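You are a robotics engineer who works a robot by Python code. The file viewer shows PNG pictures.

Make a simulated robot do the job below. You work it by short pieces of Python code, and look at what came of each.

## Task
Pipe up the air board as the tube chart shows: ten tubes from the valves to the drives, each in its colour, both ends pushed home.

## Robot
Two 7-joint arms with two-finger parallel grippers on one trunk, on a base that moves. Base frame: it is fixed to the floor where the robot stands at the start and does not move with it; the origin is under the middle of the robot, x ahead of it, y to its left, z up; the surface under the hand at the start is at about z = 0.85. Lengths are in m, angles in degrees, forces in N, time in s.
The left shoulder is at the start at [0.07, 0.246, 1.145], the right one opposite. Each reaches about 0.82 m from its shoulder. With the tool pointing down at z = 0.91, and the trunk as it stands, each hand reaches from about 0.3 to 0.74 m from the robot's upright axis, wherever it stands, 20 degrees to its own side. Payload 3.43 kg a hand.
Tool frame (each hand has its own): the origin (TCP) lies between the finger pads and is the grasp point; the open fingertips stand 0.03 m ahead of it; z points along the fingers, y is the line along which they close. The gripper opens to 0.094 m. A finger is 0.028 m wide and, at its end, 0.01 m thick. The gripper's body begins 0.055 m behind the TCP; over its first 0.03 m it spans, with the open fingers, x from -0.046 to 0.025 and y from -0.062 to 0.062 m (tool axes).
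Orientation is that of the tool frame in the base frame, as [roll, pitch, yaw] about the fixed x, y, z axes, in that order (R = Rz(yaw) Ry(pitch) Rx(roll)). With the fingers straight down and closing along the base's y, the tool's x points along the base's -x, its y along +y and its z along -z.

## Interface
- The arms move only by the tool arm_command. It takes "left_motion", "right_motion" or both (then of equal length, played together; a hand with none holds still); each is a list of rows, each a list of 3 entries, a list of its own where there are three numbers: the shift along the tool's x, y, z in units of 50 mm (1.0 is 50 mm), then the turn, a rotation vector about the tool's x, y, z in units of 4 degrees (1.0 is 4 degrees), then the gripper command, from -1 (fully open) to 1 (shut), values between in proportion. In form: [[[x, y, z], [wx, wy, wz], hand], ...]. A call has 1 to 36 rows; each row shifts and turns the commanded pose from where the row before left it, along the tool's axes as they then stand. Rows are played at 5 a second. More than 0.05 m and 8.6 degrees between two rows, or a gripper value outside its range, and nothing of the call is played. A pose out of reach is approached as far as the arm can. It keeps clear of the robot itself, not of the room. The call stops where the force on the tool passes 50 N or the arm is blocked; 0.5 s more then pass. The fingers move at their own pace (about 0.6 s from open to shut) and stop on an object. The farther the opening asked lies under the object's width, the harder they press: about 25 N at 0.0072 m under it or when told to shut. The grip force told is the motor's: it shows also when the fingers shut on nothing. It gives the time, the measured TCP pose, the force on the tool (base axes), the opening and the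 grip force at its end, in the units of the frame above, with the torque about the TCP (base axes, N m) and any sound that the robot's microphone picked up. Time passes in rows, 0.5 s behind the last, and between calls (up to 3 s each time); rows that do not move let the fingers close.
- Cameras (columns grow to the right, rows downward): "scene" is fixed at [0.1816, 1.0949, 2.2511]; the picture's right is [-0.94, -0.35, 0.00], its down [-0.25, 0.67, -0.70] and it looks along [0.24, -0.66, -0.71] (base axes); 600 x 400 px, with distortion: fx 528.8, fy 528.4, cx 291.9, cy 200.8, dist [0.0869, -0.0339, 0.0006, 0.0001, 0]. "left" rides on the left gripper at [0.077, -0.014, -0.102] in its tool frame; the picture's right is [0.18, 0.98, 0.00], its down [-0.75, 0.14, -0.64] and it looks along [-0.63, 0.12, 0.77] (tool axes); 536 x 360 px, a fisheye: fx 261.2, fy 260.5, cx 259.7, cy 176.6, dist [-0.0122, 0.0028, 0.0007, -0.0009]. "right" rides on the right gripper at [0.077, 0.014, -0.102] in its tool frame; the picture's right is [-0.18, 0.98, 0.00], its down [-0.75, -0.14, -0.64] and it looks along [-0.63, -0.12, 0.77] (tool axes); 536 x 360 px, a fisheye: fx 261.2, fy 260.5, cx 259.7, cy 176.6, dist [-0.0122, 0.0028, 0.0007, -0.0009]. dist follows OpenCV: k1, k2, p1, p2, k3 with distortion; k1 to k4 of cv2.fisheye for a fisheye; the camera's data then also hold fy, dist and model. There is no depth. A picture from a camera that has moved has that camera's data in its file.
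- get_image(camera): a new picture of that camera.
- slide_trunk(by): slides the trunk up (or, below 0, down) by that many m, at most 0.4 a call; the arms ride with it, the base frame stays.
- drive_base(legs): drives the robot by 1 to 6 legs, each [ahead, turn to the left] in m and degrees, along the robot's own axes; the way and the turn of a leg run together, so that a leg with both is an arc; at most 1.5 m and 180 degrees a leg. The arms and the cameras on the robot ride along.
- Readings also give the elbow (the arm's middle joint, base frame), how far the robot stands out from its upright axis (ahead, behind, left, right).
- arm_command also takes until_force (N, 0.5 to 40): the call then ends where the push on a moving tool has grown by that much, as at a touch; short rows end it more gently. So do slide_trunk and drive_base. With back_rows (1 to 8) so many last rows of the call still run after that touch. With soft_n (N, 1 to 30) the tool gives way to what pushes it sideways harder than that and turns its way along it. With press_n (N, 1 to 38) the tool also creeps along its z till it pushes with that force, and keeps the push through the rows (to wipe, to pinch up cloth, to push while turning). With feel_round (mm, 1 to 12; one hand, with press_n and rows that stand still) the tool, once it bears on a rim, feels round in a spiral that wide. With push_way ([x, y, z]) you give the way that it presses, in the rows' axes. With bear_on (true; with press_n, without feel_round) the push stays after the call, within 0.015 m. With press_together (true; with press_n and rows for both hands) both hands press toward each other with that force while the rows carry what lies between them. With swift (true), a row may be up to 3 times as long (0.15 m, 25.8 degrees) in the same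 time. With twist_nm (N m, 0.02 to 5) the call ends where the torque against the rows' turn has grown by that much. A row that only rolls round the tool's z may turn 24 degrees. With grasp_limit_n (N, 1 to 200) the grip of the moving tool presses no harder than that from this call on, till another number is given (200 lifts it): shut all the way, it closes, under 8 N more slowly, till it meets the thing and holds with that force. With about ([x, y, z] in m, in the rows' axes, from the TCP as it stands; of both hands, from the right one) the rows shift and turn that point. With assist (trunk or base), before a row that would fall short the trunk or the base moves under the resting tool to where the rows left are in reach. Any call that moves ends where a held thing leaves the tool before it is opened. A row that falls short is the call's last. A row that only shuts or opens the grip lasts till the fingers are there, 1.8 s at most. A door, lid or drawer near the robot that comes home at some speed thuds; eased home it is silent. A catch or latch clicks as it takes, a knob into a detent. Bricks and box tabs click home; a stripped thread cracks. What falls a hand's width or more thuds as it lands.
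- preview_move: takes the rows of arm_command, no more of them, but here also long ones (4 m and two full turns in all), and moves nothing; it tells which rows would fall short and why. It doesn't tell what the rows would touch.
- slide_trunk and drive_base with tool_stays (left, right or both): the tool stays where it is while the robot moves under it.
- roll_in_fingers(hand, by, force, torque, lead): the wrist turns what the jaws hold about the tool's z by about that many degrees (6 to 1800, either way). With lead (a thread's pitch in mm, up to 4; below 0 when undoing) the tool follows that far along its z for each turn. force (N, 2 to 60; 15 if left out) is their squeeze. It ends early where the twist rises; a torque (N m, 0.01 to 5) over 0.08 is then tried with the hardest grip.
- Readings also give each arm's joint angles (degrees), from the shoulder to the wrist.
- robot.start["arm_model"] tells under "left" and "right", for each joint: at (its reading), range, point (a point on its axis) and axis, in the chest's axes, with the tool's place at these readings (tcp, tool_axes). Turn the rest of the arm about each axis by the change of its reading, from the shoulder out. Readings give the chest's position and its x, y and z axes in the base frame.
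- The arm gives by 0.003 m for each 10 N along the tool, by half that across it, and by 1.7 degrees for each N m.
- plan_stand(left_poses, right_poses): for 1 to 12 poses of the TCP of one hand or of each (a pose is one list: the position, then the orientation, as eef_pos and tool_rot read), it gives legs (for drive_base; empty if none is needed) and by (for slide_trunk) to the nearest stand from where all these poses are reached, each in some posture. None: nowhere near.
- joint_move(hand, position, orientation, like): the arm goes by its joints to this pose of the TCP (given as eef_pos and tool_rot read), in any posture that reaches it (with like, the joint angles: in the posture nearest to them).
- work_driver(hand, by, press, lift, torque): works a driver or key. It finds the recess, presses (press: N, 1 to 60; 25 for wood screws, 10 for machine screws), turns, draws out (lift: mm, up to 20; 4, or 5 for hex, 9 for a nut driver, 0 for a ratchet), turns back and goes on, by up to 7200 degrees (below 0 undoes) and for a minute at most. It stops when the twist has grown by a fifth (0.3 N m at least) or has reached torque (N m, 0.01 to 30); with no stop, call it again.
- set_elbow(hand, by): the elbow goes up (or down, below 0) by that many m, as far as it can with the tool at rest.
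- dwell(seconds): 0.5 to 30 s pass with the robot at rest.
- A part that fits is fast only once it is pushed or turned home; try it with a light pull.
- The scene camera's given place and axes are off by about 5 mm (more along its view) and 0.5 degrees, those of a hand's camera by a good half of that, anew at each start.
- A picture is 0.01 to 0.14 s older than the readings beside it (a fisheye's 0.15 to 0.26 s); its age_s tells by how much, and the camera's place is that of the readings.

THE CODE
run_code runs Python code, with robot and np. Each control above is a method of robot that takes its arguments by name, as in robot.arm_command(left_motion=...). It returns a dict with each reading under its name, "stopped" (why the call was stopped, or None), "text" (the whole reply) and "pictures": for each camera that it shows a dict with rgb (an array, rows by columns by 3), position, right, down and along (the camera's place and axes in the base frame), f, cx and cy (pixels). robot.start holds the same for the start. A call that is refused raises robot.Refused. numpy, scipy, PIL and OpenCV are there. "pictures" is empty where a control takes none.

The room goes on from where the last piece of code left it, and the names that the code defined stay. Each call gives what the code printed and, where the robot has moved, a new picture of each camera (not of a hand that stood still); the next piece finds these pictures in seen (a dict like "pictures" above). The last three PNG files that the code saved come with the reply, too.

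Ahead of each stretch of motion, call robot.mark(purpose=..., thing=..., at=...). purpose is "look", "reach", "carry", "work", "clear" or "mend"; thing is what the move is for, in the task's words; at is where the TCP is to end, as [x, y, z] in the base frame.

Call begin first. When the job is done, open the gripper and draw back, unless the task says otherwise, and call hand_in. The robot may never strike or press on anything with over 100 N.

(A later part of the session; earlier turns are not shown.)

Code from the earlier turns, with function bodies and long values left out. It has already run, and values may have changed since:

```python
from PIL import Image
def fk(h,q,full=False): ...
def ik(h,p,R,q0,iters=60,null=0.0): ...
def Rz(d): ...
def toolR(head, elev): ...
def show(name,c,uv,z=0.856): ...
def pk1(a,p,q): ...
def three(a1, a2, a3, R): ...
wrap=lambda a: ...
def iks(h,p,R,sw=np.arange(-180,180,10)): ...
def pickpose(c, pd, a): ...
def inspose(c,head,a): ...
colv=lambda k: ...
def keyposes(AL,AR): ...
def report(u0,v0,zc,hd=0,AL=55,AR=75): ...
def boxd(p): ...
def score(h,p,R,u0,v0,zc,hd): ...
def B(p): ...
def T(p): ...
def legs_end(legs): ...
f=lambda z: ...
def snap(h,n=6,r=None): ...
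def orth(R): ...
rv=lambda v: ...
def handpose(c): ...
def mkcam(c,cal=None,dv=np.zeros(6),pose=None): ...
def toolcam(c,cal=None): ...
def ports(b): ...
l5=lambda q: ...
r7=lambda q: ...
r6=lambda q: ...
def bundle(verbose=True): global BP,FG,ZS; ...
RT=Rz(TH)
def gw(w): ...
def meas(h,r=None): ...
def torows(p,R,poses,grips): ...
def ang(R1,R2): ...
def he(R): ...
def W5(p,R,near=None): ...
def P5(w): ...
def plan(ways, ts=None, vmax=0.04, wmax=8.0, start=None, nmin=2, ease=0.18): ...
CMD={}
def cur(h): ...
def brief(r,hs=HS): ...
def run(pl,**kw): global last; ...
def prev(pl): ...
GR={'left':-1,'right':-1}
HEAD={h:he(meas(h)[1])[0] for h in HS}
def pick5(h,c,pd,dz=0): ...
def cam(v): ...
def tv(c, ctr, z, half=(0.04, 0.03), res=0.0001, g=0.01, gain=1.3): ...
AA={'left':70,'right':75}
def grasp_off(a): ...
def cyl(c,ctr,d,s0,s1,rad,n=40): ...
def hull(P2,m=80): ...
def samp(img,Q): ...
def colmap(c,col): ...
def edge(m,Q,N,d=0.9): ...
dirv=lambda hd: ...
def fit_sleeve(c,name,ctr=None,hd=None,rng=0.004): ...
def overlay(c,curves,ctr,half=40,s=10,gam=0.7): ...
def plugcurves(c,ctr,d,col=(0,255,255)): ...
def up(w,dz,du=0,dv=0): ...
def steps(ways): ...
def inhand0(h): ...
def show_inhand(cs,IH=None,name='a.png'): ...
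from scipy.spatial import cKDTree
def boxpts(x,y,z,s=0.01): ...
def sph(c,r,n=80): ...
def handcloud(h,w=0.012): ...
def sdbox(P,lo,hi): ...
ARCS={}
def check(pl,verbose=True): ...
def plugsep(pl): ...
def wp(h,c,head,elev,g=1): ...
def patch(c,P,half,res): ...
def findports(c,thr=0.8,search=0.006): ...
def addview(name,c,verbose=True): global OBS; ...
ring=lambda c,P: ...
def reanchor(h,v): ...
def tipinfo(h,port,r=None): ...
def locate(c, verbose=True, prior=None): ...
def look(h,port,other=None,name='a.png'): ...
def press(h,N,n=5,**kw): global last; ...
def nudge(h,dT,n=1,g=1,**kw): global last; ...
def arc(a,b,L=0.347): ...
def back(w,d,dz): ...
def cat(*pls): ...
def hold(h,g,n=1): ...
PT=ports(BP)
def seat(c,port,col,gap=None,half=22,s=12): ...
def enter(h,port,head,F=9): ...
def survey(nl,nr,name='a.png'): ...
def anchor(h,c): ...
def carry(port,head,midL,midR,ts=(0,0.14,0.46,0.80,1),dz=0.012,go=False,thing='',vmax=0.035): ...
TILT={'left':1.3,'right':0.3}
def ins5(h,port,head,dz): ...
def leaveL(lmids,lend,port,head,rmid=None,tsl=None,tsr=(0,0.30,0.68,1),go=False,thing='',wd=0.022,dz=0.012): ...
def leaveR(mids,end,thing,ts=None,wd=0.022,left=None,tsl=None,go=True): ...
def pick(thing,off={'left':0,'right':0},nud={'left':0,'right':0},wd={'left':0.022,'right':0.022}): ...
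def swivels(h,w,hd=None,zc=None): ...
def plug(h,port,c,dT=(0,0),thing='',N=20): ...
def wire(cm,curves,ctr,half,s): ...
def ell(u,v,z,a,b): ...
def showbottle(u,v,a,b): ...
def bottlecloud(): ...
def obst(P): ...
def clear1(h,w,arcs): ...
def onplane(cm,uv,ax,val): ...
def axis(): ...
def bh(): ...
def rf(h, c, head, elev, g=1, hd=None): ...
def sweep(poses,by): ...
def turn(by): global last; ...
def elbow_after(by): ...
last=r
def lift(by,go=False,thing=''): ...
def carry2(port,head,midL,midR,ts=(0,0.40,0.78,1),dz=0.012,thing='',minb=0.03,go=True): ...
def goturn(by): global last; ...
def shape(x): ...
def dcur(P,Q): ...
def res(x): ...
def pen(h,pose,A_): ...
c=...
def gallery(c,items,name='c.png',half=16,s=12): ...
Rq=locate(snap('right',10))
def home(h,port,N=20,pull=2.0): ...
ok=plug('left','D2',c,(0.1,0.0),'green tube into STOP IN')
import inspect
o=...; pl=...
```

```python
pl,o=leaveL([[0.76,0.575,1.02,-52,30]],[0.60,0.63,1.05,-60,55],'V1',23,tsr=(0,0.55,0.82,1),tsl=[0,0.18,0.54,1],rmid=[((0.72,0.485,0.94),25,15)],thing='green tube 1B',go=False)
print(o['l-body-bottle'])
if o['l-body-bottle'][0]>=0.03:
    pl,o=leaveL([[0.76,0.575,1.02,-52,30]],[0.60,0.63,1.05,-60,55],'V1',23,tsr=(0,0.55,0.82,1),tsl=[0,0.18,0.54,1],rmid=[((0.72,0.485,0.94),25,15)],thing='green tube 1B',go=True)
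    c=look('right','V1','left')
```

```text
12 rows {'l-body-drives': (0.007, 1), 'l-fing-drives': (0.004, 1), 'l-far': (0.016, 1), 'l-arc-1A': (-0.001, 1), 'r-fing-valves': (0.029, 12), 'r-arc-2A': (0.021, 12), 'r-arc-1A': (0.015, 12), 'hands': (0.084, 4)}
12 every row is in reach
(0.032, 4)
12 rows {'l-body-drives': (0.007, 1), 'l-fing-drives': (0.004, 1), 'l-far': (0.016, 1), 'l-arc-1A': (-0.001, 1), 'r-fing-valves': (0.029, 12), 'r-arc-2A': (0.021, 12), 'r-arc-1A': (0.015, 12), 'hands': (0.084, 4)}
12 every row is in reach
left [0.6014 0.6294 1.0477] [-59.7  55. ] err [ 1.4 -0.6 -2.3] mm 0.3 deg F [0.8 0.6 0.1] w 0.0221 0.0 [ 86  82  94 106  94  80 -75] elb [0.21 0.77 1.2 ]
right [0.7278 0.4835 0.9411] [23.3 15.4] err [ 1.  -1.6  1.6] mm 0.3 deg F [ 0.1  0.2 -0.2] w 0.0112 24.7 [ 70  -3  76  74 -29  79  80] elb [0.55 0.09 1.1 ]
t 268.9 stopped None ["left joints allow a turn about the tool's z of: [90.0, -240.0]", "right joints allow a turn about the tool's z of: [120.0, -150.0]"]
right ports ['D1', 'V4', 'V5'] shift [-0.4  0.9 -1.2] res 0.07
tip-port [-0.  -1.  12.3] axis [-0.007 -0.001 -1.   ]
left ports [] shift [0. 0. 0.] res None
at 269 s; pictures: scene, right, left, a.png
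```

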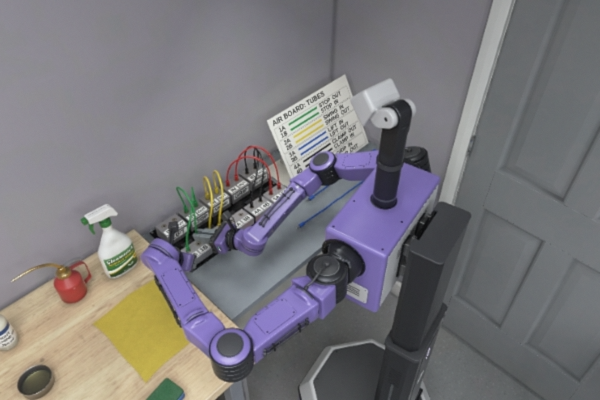

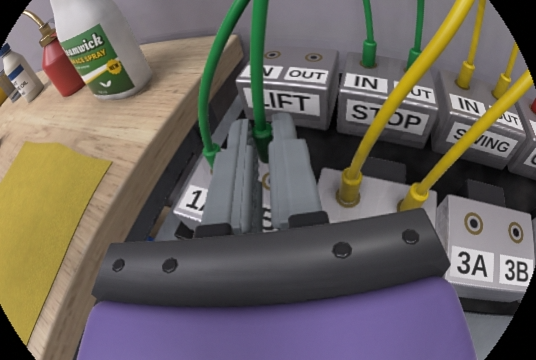

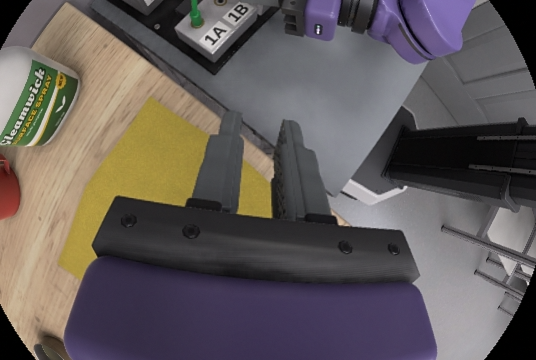

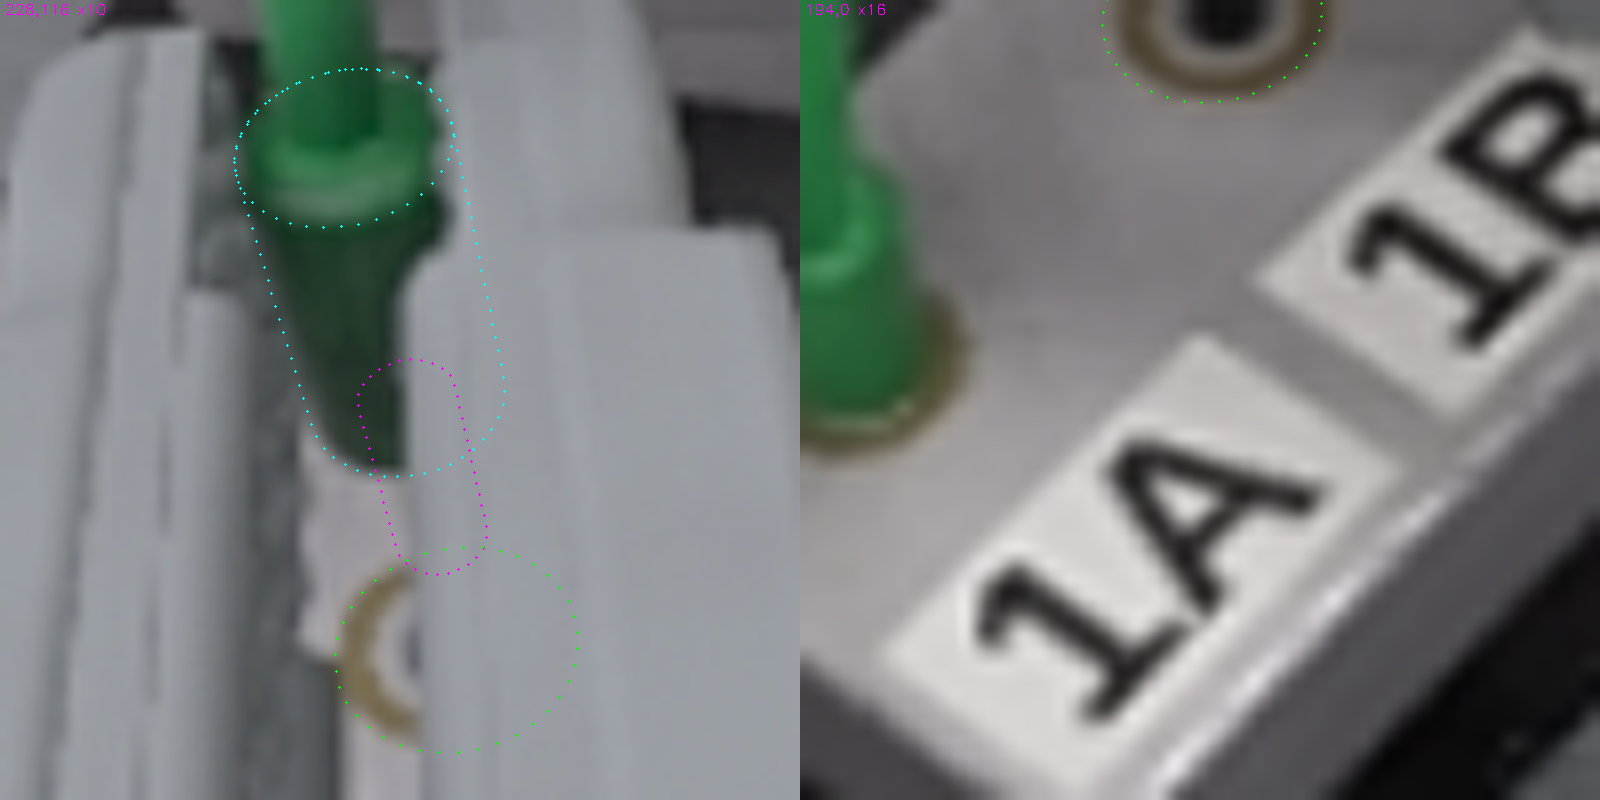

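```python
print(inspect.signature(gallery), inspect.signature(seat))
ok=plug('right','V1',c,(0,0),'green tube 1B'); print(ok)
ARCS['1B']=arc('D2','V1')
c=locate(snap('right',6)); gallery(c,(('V0','grn'),('V2','yel'),('V3','yel'),('D2','grn'),('D3','grn')))
```

```text
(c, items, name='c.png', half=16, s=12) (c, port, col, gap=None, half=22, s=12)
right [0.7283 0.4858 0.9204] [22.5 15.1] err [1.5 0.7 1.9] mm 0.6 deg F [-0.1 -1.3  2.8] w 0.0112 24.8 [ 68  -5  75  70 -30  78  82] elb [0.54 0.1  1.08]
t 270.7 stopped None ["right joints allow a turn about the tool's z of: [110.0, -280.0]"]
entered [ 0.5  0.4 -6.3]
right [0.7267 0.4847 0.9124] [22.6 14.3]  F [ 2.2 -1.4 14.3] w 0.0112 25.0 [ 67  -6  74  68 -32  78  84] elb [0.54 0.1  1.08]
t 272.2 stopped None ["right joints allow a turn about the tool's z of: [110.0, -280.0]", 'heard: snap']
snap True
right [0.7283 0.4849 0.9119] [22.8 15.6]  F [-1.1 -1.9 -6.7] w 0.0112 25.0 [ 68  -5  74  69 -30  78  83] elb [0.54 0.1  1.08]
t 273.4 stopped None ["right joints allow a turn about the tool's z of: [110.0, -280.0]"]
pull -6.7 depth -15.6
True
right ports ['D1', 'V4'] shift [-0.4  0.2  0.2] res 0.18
at 273 s; pictures: scene, right, c.png
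```

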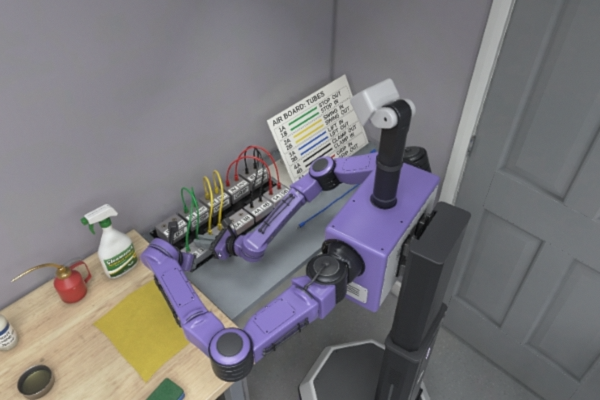

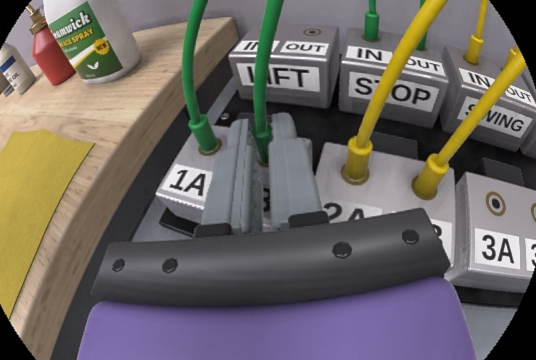

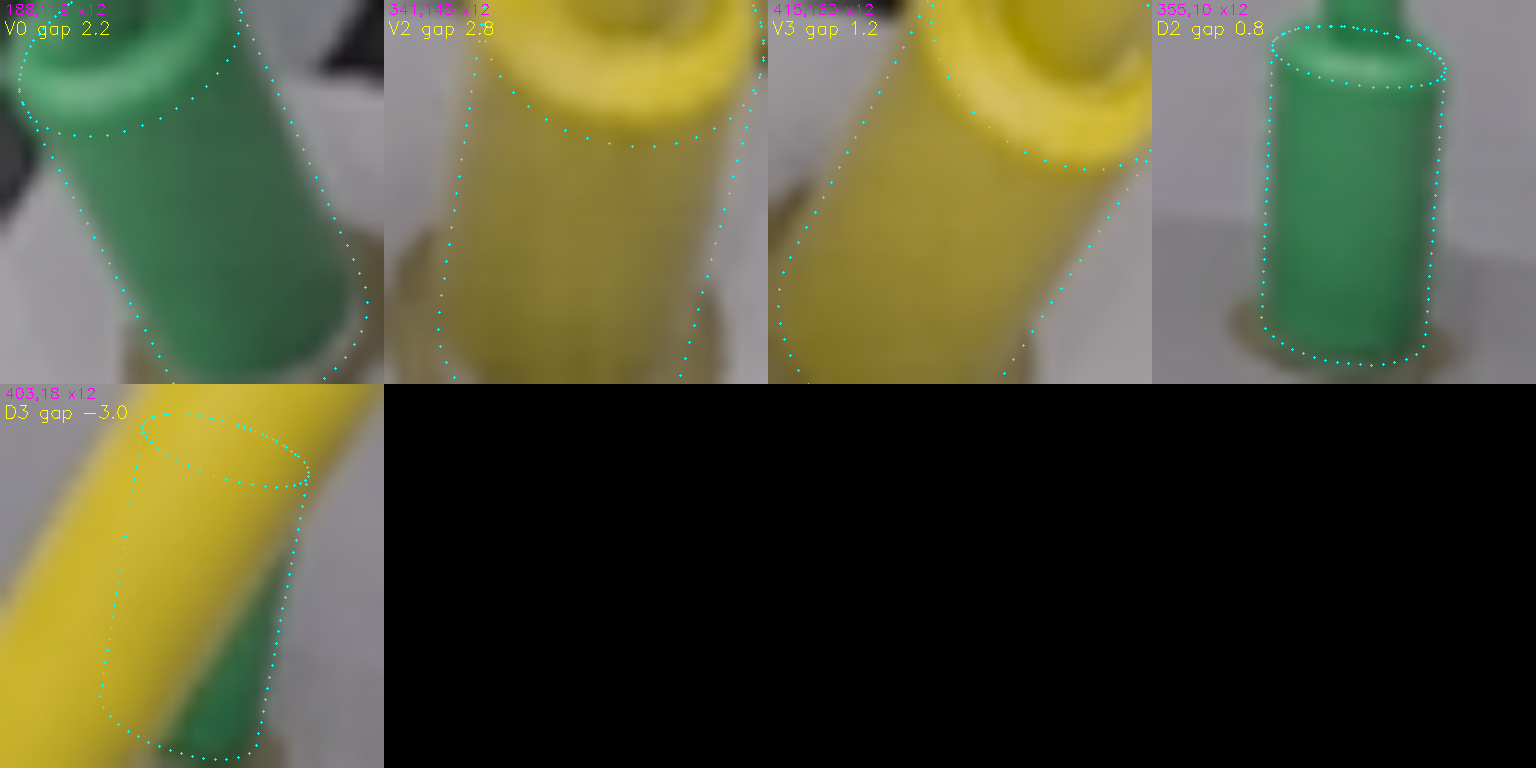

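```python
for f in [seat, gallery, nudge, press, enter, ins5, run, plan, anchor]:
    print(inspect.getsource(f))
ims=[]
for p_,col in (('V0','grn'),('V2','yel'),('V3','yel')):
    o_=seat(c,p_,col,half=26,s=10); print(type(o_), [type(x) for x in o_] if isinstance(o_,tuple) else '')
    ims.append([x for x in o_ if isinstance(x,np.ndarray) and x.ndim==3][0] if isinstance(o_,tuple) else o_)
Image.fromarray(np.hstack(ims)).save('a.png')
```

```text
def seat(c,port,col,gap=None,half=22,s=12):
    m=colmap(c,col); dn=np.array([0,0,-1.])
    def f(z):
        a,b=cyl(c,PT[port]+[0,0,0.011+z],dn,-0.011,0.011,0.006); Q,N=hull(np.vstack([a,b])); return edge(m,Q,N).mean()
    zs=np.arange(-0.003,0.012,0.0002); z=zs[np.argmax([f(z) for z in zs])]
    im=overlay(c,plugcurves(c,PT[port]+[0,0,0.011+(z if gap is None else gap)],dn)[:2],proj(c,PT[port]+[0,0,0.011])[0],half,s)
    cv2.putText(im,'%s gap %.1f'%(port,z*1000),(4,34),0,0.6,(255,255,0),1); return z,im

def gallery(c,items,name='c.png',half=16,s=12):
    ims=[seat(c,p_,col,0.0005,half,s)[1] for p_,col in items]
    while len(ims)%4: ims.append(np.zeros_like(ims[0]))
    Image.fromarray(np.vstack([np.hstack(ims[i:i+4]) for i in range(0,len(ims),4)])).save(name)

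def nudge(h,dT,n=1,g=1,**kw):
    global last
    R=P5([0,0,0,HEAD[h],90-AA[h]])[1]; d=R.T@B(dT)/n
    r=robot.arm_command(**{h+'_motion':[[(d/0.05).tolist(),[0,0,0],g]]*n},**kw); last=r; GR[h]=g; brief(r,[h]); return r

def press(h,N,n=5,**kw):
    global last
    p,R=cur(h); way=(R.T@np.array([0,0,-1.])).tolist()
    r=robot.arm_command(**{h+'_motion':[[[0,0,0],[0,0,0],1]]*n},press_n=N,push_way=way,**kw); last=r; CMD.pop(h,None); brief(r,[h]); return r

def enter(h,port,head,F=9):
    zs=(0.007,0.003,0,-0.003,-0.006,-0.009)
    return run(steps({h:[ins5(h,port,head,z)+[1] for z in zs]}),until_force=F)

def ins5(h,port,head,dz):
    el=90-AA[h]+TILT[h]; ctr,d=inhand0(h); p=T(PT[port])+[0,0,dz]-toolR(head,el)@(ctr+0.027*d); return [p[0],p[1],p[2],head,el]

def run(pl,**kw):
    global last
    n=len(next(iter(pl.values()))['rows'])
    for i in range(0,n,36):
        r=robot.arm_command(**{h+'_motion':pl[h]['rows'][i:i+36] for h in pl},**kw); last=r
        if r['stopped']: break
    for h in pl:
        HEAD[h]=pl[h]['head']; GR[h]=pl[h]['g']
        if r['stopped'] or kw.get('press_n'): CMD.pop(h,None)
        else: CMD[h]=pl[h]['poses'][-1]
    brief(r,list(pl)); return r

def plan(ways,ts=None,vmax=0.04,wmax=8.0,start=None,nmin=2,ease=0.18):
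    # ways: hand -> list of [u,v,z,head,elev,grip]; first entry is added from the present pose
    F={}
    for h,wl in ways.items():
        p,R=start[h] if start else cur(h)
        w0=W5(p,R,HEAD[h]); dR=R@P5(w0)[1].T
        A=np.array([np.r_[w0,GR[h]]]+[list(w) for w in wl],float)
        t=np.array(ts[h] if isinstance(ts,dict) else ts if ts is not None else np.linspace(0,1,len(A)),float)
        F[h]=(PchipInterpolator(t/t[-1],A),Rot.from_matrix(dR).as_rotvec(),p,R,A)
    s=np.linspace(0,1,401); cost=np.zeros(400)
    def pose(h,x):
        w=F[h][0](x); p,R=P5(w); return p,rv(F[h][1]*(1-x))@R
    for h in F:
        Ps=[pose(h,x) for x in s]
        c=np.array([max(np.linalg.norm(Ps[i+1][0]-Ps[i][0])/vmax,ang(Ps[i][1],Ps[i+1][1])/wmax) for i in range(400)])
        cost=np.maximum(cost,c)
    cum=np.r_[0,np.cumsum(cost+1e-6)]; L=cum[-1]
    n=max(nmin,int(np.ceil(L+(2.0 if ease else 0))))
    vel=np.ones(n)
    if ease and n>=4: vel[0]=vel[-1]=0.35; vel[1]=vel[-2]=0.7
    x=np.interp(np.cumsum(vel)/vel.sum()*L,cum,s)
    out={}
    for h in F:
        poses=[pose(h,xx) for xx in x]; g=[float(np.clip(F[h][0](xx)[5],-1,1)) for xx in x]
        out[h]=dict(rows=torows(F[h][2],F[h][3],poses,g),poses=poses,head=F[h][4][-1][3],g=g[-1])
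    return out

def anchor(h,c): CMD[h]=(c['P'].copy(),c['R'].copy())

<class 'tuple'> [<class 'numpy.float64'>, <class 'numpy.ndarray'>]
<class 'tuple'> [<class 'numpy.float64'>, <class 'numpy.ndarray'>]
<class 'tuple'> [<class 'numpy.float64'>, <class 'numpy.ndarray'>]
at 273 s; pictures: a.png
```

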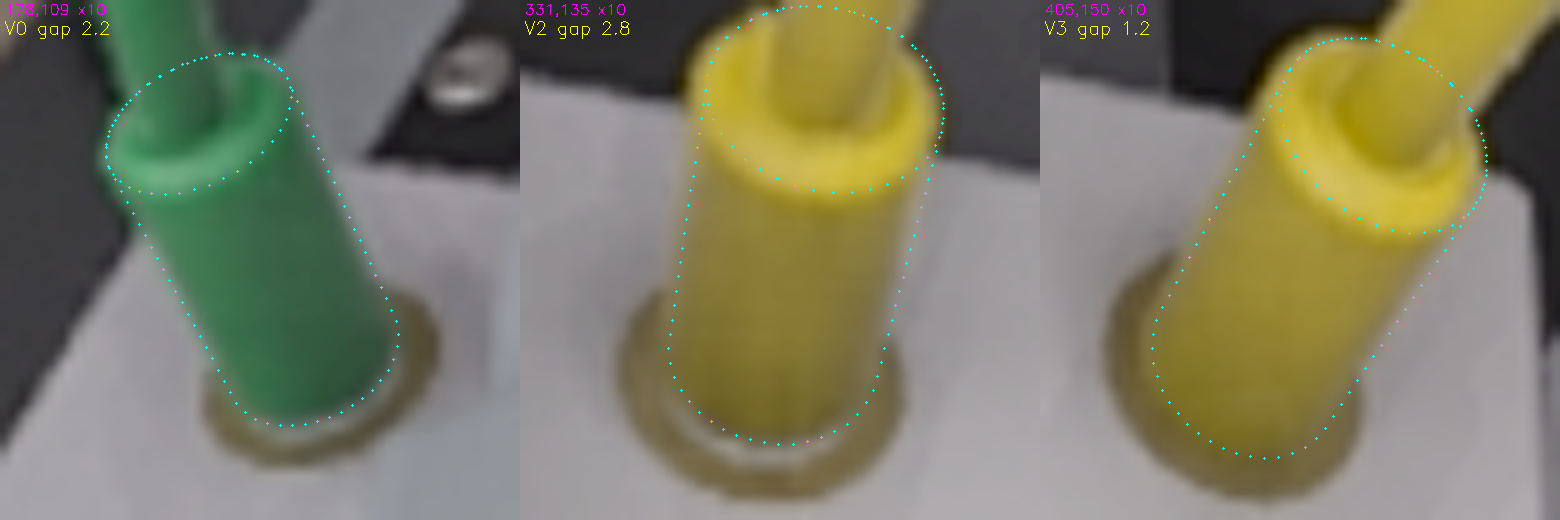

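```python
print(TILT, AA, inhand0('right'))
def sleeves(names):
    P=[]
    for n in names:
        for z in np.linspace(0,0.022,8): P.append(T(PT[n])+[0,0,z])
    return np.array(P)
def clr(h,w,wd,names):
    p,R=P5(w); f,b=handcloud(h,wd); cl=(np.vstack([f,b])@R.T+p)@RT; t=cKDTree(cl)
    out={n:round(float(t.query(sleeves([n]))[0].min()-0.0055),4) for n in names}
    out.update({k:round(float(t.query(A_)[0].min()-0.003),4) for k,A_ in ARCS.items() if k in ('1A','1B','2A','2B')})
    out.update({k:round(float(v.min()),3) for k,v in obst(cl).items() if v.min()<0.04})
    return out
for hd in (10,15,20,25,31): print('V0',hd,clr('right',ins5('right','V0',hd,-0.0145),0.022,['V1']))
for hd in (5,10,15,20,24): print('V2',hd,clr('right',ins5('right','V2',hd,-0.0145),0.022,['V1','V3']))
```

```text
{'left': 1.3, 'right': 0.3} {'left': 70, 'right': 75} (array([-0.00362879,  0.        ,  0.02894922]), array([-0.96592583,  0.        ,  0.25881905]))
V0 10 {'V1': 0.0141, '2B': 0.0866, '2A': 0.0594, '1A': 0.0077, '1B': 0.0163, 'table': 0.036, 'valves': 0.002, 'bench': 0.021}
V0 15 {'V1': 0.0131, '2B': 0.0784, '2A': 0.056, '1A': 0.0077, '1B': 0.013, 'table': 0.036, 'valves': 0.002, 'bench': 0.03}
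V0 20 {'V1': 0.0098, '2B': 0.0704, '2A': 0.048, '1A': 0.0077, '1B': 0.0097, 'table': 0.036, 'valves': 0.002, 'bench': 0.039}
V0 25 {'V1': 0.0067, '2B': 0.0625, '2A': 0.0401, '1A': 0.0077, '1B': 0.0065, 'table': 0.036, 'valves': 0.002}
V0 31 {'V1': 0.0026, '2B': 0.0531, '2A': 0.0305, '1A': 0.0078, '1B': 0.003, 'table': 0.036, 'valves': 0.002}
V2 5 {'V1': 0.0244, 'V3': 0.0146, '2B': 0.017, '2A': 0.0083, '1A': 0.0655, '1B': 0.0269, 'table': 0.036, 'valves': 0.002}
V2 10 {'V1': 0.0242, 'V3': 0.0141, '2B': 0.0164, '2A': 0.0083, '1A': 0.068, '1B': 0.0267, 'table': 0.036, 'valves': 0.002}
V2 15 {'V1': 0.0244, 'V3': 0.0131, '2B': 0.0131, '2A': 0.0082, '1A': 0.0679, '1B': 0.0267, 'table': 0.036, 'valves': 0.002}
V2 20 {'V1': 0.0248, 'V3': 0.0098, '2B': 0.0099, '2A': 0.0082, '1A': 0.068, '1B': 0.0269, 'table': 0.036, 'valves': 0.002}
V2 24 {'V1': 0.0252, 'V3': 0.0073, '2B': 0.0073, '2A': 0.0082, '1A': 0.0683, '1B': 0.0273, 'table': 0.036, 'valves': 0.002}
at 273 s; pictures: none, as the robot has not moved
```

```python
robot.mark(purpose='work',thing='green tube 1B',at=[float(x) for x in B(ins5('right','V1',23,-0.016)[:3])])
r=nudge('right',(0,0,-0.009),3)
fz=r['right_force'][2]
def neutral(h,port,keep=1.0):
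    # commanded pose = true pose + deflection; returns the rise that leaves about 'keep' N of push
    fz=last[h+'_force'][2]; c=locate(snap(h,2),False); ctr,d=inhand0(h)
    e=T(c['P']+c['R']@(ctr+0.027*d)-PT[port]); print('fz',fz,'tip',(e*1000).round(1))
    return fz,e,c
fz,e,c=neutral('right','V1')
```

```text
right [0.7278 0.4848 0.9114] [22.5 14.6] err [ 1.  -0.3 -4.4] mm 0.9 deg F [ 0.6 -4.7  6.3] w 0.0112 24.8 [ 67  -6  74  68 -31  78  84] elb [0.54 0.1  1.08]
t 274.2 stopped None ["right joints allow a turn about the tool's z of: [110.0, -280.0]"]
fz 6.3 tip [  0.6  -0.  -16.1]
at 274 s; pictures: scene
```

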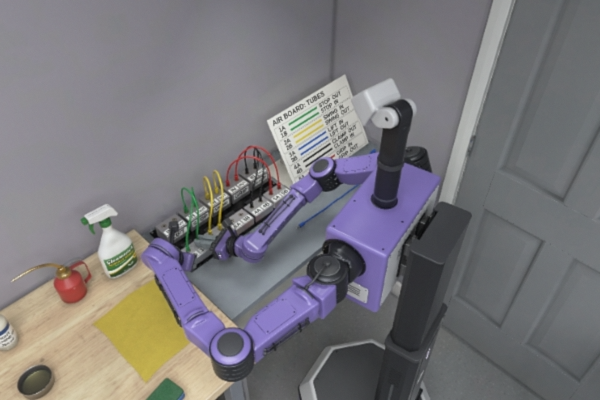

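```python
def regrip_pose(h,port,head,dz=-0.0128,fw=0.002):
    return back(ins5(h,port,head,dz),-fw,0)
def release(h,port,fz,z,wd=0.022,keep=1.0):
    CMD[h]=P5(ins5(h,port,HEAD[h],z-fz*0.0006))
    w=ins5(h,port,HEAD[h],z-keep*0.0006)
    return steps({h:[w+[1],w+[gw(wd)]]}),w
def hop(h,port0,fz,z,port,head,wd=0.022,go=False,thing=''):
    p1,w=release(h,port0,fz,z,wd); g=gw(wd); G_=regrip_pose(h,port,head); g0=GR[h]; GR[h]=g
    p2=plan({h:[back(w,0.018,0.004)+[g],list((np.array(back(w,0.027,0.007))+np.array(back(G_,0.029,0.004)))/2)+[g],back(G_,0.020,0.002)+[g],G_+[g]]},start={h:p1[h]['poses'][-1]},ts=[0,0.24,0.48,0.72,1],vmax=0.014,wmax=5)
    GR[h]=g0; pl=cat(p1,p2); check(pl); prev(pl)
    names=[n for n in ('V0','V1','V2','V3')]
    print([min(clr(h,list(W5(*q,head)),wd,names)[n] for n in names) for q in p2[h]['poses']])
    if go:
        robot.mark(purpose='mend',thing=thing,at=[float(x) for x in B(G_[:3])]); run(pl)
    return pl
pl=hop('right','V1',fz,e[2],'V0',20)
```

```text
11 rows {'r-body-valves': (0.016, 1), 'r-fing-valves': (-0.0, 2), 'r-arc-2A': (0.014, 2), 'r-arc-1A': (0.007, 10), 'r-arc-1B': (0.004, 1), 'hands': (0.077, 10)}
11 every row is in reach
[0.0043, 0.0073, 0.0125, 0.0115, 0.0078, 0.0101, 0.0066, 0.0044, 0.0055]
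at 274 s; pictures: scene
```

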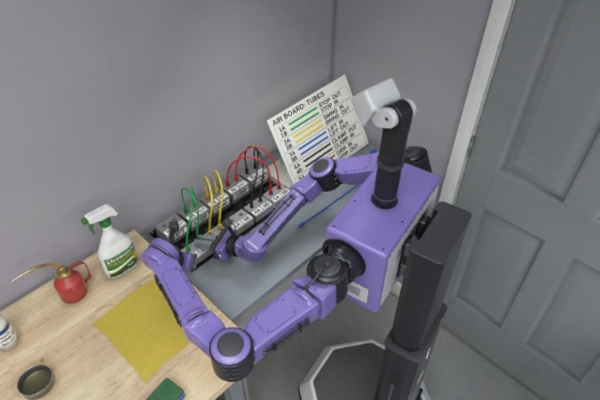

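```python
pl=hop('right','V1',fz,e[2],'V0',20,go=True,thing='green tube 1A')
c=look('right','V0')
z1,im=seat(c,'V1','grn',half=26,s=10); Image.fromarray(im).save('b.png')
```

```text
11 rows {'r-body-valves': (0.016, 1), 'r-fing-valves': (-0.0, 2), 'r-arc-2A': (0.014, 2), 'r-arc-1A': (0.007, 10), 'r-arc-1B': (0.004, 1), 'hands': (0.077, 10)}
11 every row is in reach
[0.0043, 0.0073, 0.0125, 0.0115, 0.0078, 0.0101, 0.0066, 0.0044, 0.0055]
right [0.7288 0.5301 0.913 ] [20.  15.1] err [ 0.6  0.8 -1.7] mm 0.2 deg F [ 0.3 -0.1 -0.4] w 0.022 0.1 [ 65 -18  76  51 -29  75  83] elb [0.51 0.16 1.08]
t 276.9 stopped None ["right joints allow a turn about the tool's z of: [100.0, -80.0]"]
right ports ['D0', 'D1'] shift [-0.8 -0.  -0.6] res 0.36
tip-port [  0.7   1.8 -15.5] axis [-0.001 -0.001 -1.   ]
at 277 s; pictures: scene, right, a.png, b.png
```

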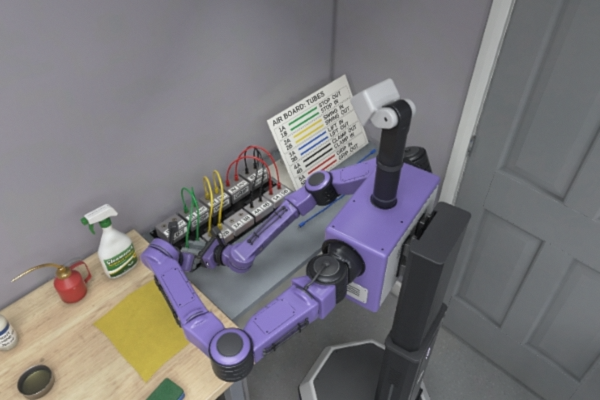

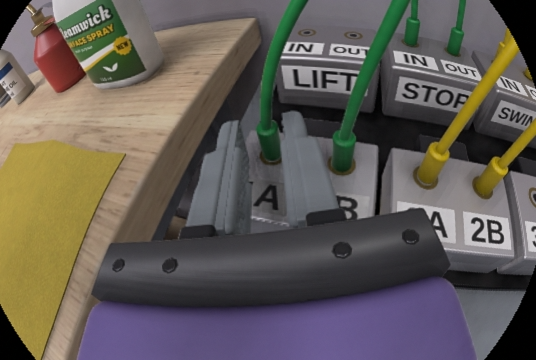

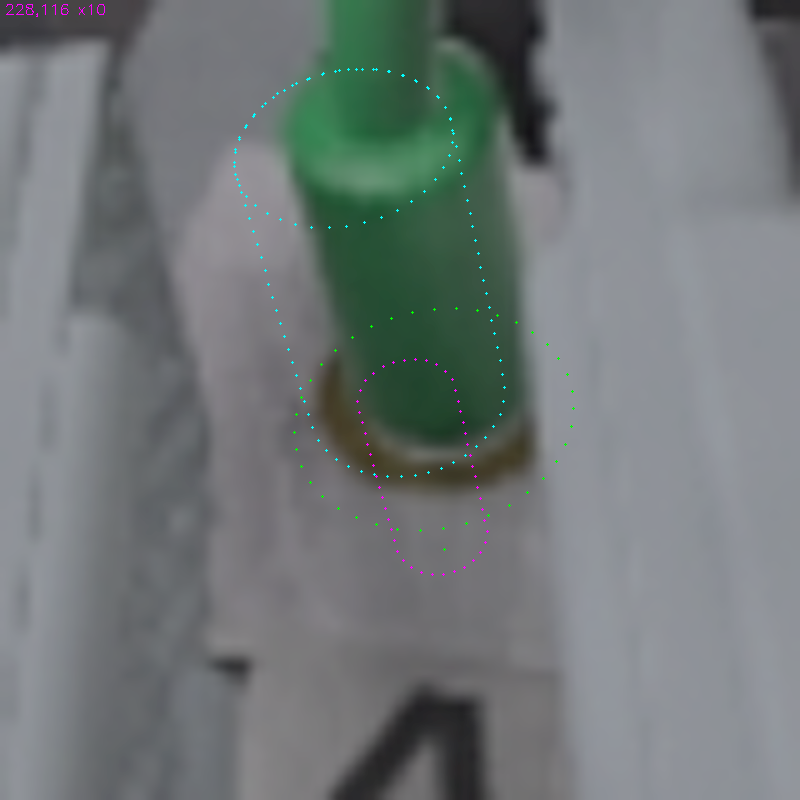

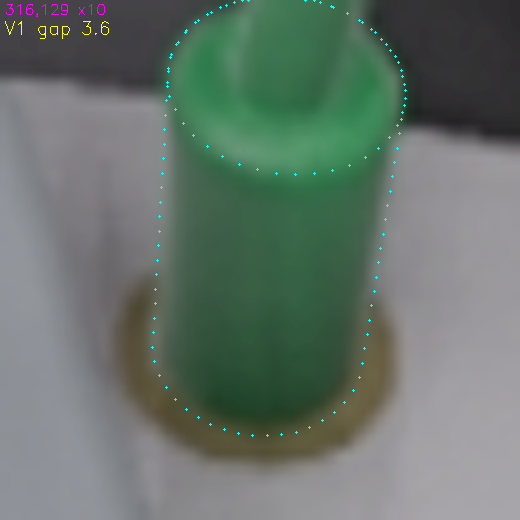

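```python
w=list(W5(*cur('right'),HEAD['right'])); a=np.radians(20)
w2=[w[0]+0.003*np.cos(a)+0.0022*np.sin(a), w[1]+0.003*np.sin(a)-0.0022*np.cos(a), w[2]+0.001, w[3], w[4]]
robot.mark(purpose='mend',thing='green tube 1A',at=[float(x) for x in B(w2[:3])])
r=run(steps({'right':[w2+[gw(0.022)],w2+[gw(0.018)],w2+[1]]}))
c=look('right','V0')
```

```text
right [0.7323 0.5296 0.9149] [19.8 15.3] err [ 0.5  1.4 -0.8] mm 0.2 deg F [ 0.5 -0.6  0.4] w 0.0113 25.3 [ 65 -18  76  51 -28  74  83] elb [0.51 0.16 1.08]
t 277.9 stopped None ["right joints allow a turn about the tool's z of: [100.0, -90.0]"]
right ports ['D0', 'D1'] shift [-0.5  0.9 -0.5] res 0.13
tip-port [  5.4   1.6 -13.5] axis [-0.004 -0.002 -1.   ]
at 278 s; pictures: scene, right, a.png
```

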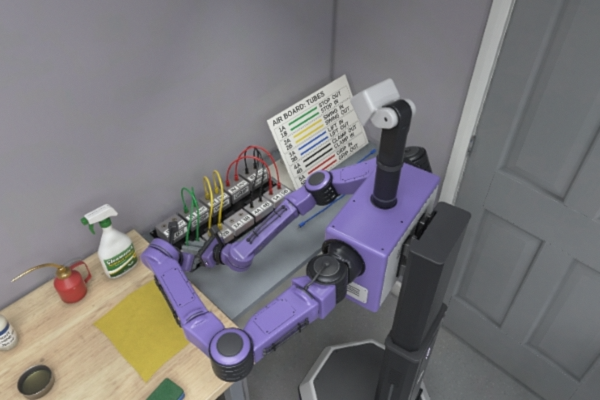

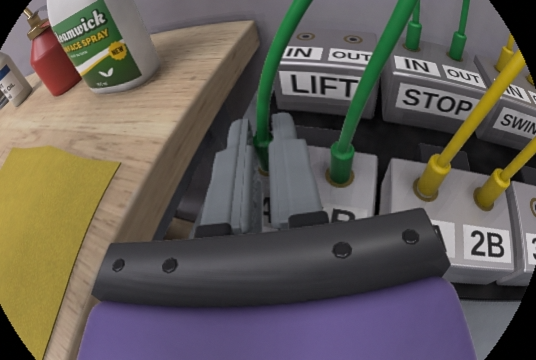

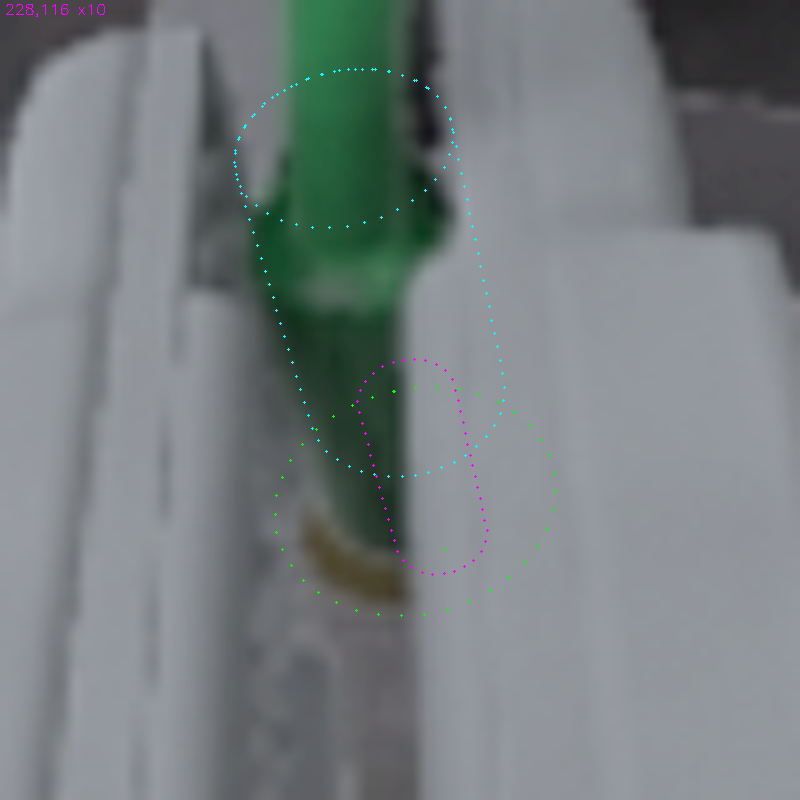

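```python
robot.mark(purpose='mend',thing='green tube 1A',at=[float(x) for x in last['right_eef_pos']])
z0=last['right_eef_pos'][2]
r=press('right',20,6); print((r['right_eef_pos'][2]-z0)*1000)
c=look('right','V0')
```

```text
right [0.7313 0.5301 0.9122] [20.  13.9]  F [ 1.9 -3.1 20.4] w 0.0113 24.9 [ 64 -19  75  49 -30  73  85] elb [0.5  0.16 1.08]
t 279.3 stopped None ["right joints allow a turn about the tool's z of: [80.0, -70.0]"]
-2.7000000000000357
right ports ['D0', 'D1'] shift [-0.4  1.  -0.3] res 0.08
tip-port [  5.2   1.7 -14.5] axis [ 0.019  0.005 -1.   ]
at 279 s; pictures: scene, a.png
```

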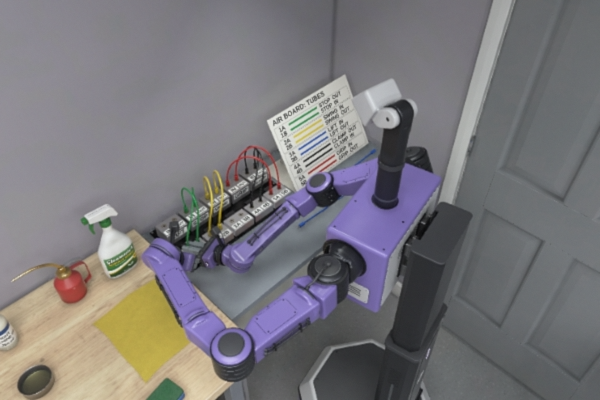

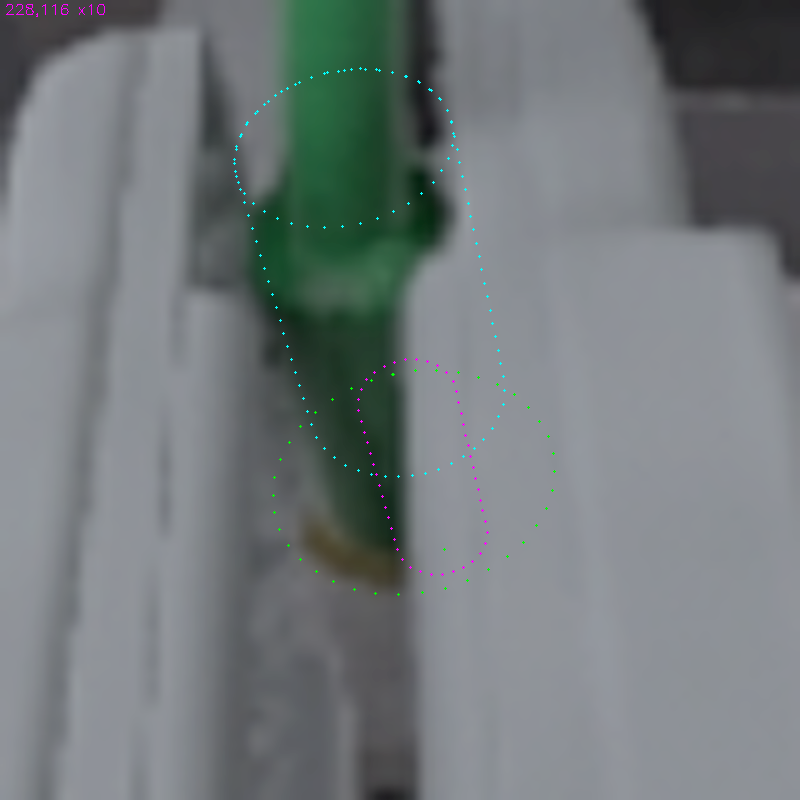

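```python
def unload_open(h,wd=0.022,k=0.00043):
    global last
    fz=last[h+'_force'][2]; R=P5([0,0,0,HEAD[h],90-AA[h]])[1]; d=R.T@np.array([0,0,max(0,fz-1)*k])/2/0.05
    r=robot.arm_command(**{h+'_motion':[[d.tolist(),[0,0,0],1]]*2+[[[0,0,0],[0,0,0],1],[[0,0,0],[0,0,0],gw(wd)]]}); last=r; GR[h]=gw(wd); CMD.pop(h,None); brief(r,[h]); return r
r=unload_open('right')
c=look('right','V0'); anchor('right',c)
```

```text
right [0.7311 0.5298 0.9118] [19.9 15.2]  F [0.1 0.2 0.4] w 0.022 0.1 [ 65 -18  75  51 -28  74  83] elb [0.51 0.16 1.08]
t 280.5 stopped None ["right joints allow a turn about the tool's z of: [90.0, -80.0]"]
right ports ['D0', 'D1'] shift [-0.1  1.4  0.2] res 0.15
tip-port [  3.8   1.7 -15.6] axis [-0.002 -0.006 -1.   ]
at 280 s; pictures: scene, right, a.png
```

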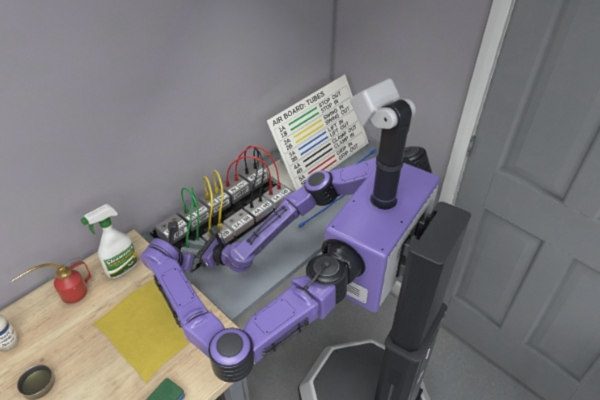

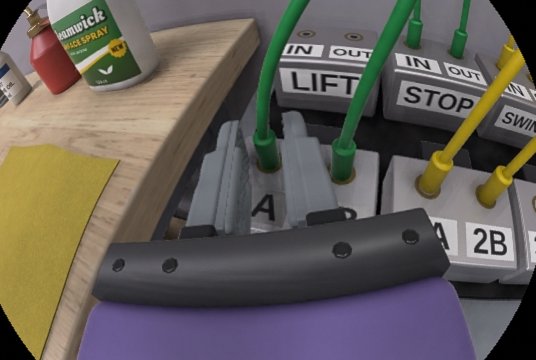

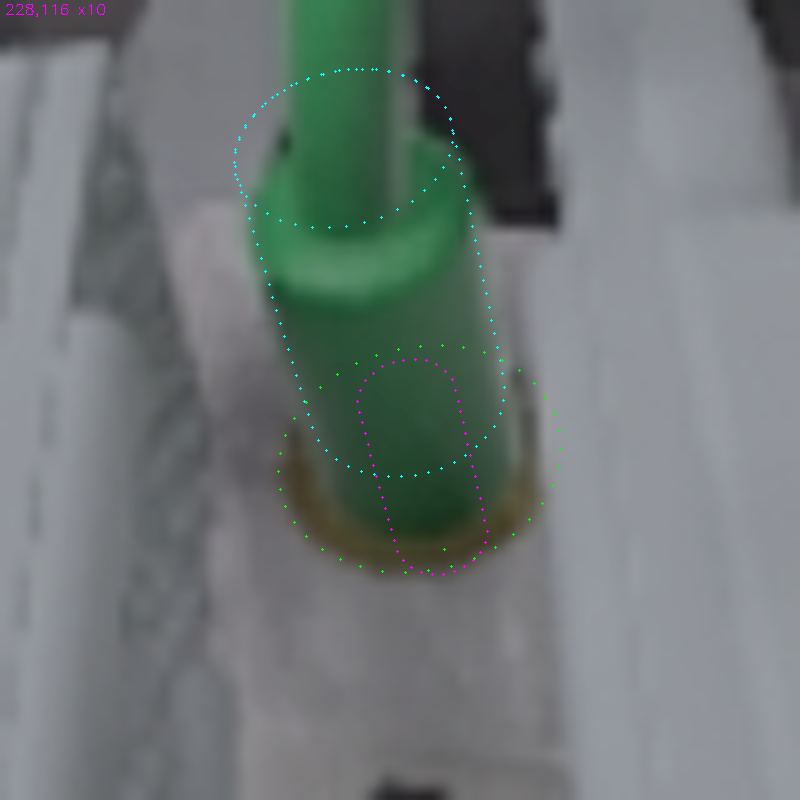

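```python
def hop2(h,port,head,wd=0.022,go=False,thing='',names=('V0','V1','V2','V3'),fw=0.003):
    w=list(W5(*cur(h),HEAD[h])); g=gw(wd); G_=regrip_pose(h,port,head,fw=fw)
    pl=plan({h:[back(w,0.021,0.004)+[g],list((np.array(back(w,0.034,0.008))+np.array(back(G_,0.034,0.005)))/2)+[g],back(G_,0.022,0.002)+[g],G_+[g]]},ts=[0,0.2,0.48,0.76,1],vmax=0.018,wmax=5)
    pl=cat(pl,{h:dict(rows=[[[0,0,0],[0,0,0],g]],poses=[pl[h]['poses'][-1]],head=head,g=g)})
    check(pl); prev(pl); cl=[min(clr(h,list(W5(*q,head)),wd,names)[n] for n in names) for q in pl[h]['poses']]; print(cl)
    if go and min(cl)>0.003:
        robot.mark(purpose='mend',thing=thing,at=[float(x) for x in B(G_[:3])]); run(pl); return True
if hop2('right','V2',17,go=True,thing='yellow tube 2A'):
    c=look('right','V2')
```

```text
11 rows {'r-body-valves': (0.023, 1), 'r-fing-valves': (0.002, 1), 'r-arc-2B': (0.01, 10), 'r-arc-2A': (0.007, 9), 'r-arc-1A': (0.006, 1), 'r-arc-1B': (0.008, 3), 'hands': (0.079, 2)}
11 every row is in reach
[0.0035, 0.0084, 0.0076, 0.0144, 0.0235, 0.0134, 0.013, 0.0099, 0.0041, 0.0056, 0.0056]
right [0.7292 0.4357 0.9154] [16.9 15.3] err [ 0.5 -0.8  0.7] mm 0.1 deg F [-1.3  0.2  0.4] w 0.022 0.0 [ 70   1  72  79 -32  88  82] elb [0.56 0.07 1.09]
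t 282.8 stopped None ["right joints allow a turn about the tool's z of: [120.0, -160.0]"]
right ports ['D0', 'D1', 'V4', 'V5'] shift [-3.2 -1.8  0.3] res 0.08
tip-port [  1.   -2.  -12.2] axis [-0.005 -0.002 -1.   ]
at 283 s; pictures: scene, right, a.png
```

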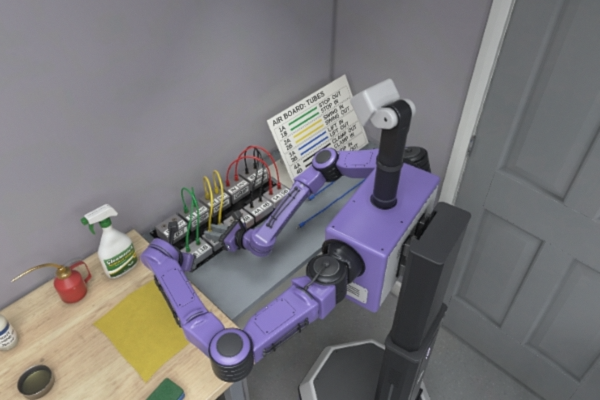

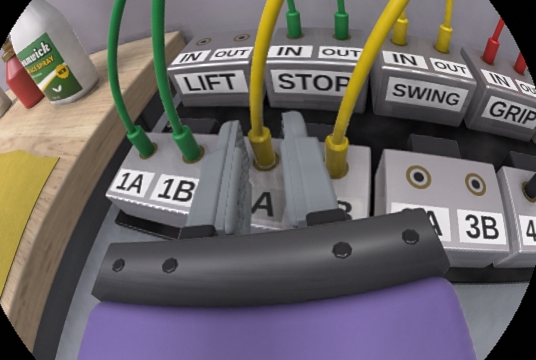

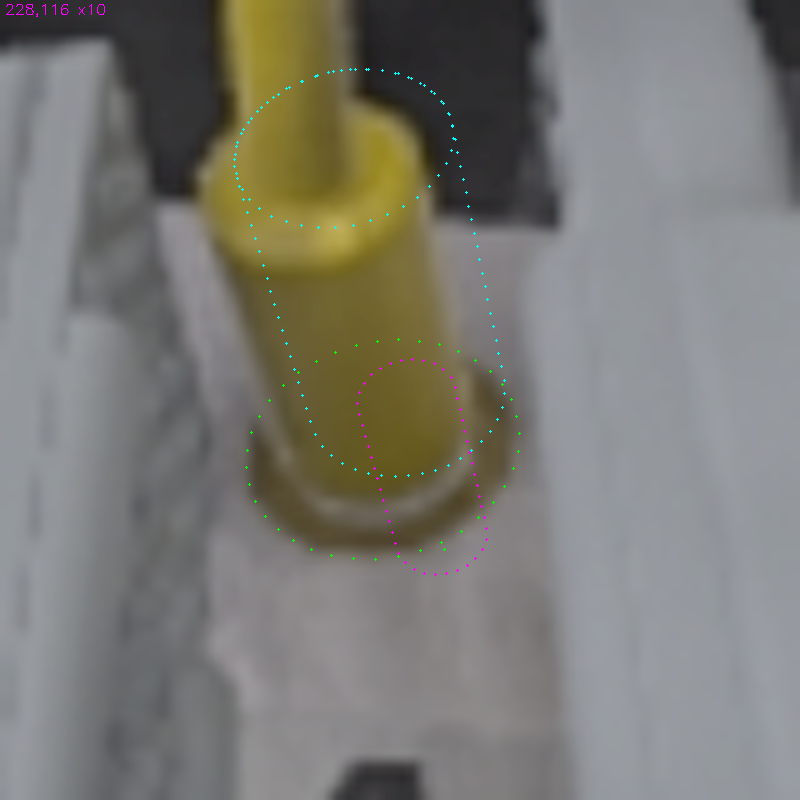

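```python
anchor('right',c); G_=regrip_pose('right','V2',17,fw=0.003)
robot.mark(purpose='mend',thing='yellow tube 2A',at=[float(x) for x in B(G_[:3])])
r=run(steps({'right':[G_+[gw(0.022)],G_+[gw(0.018)],G_+[1]]}))
if 0.0095<r['right_gripper_width']<0.0125:
    c=look('right','V2',name='b.png')
    r=press('right',20,7)
    c=look('right','V2')
```

```text
right [0.7329 0.4377 0.9155] [16.9 15.6] err [4.3 1.1 0.8] mm 0.3 deg F [-0.9 -1.5  0.6] w 0.0112 25.3 [ 70   0  72  78 -32  88  82] elb [0.56 0.07 1.09]
t 284.0 stopped None ["right joints allow a turn about the tool's z of: [120.0, -160.0]"]
right ports ['D0', 'D1', 'V4', 'V5'] shift [-0.9  0.4 -0.7] res 0.1
tip-port [  5.9   2.4 -12.8] axis [-0.009 -0.002 -1.   ]
right [0.734  0.437  0.9128] [16.5 14.2]  F [-0.1 -4.3 18.7] w 0.0111 24.7 [ 70   0  72  76 -33  88  83] elb [0.55 0.08 1.09]
t 285.6 stopped None ["right joints allow a turn about the tool's z of: [110.0, -290.0]"]
right ports ['D0', 'D1', 'V4', 'V5'] shift [-1.4  1.3  0.2] res 0.14
tip-port [  6.2   2.3 -14.4] axis [ 0.012  0.009 -1.   ]
at 286 s; pictures: scene, right, b.png, a.png
```

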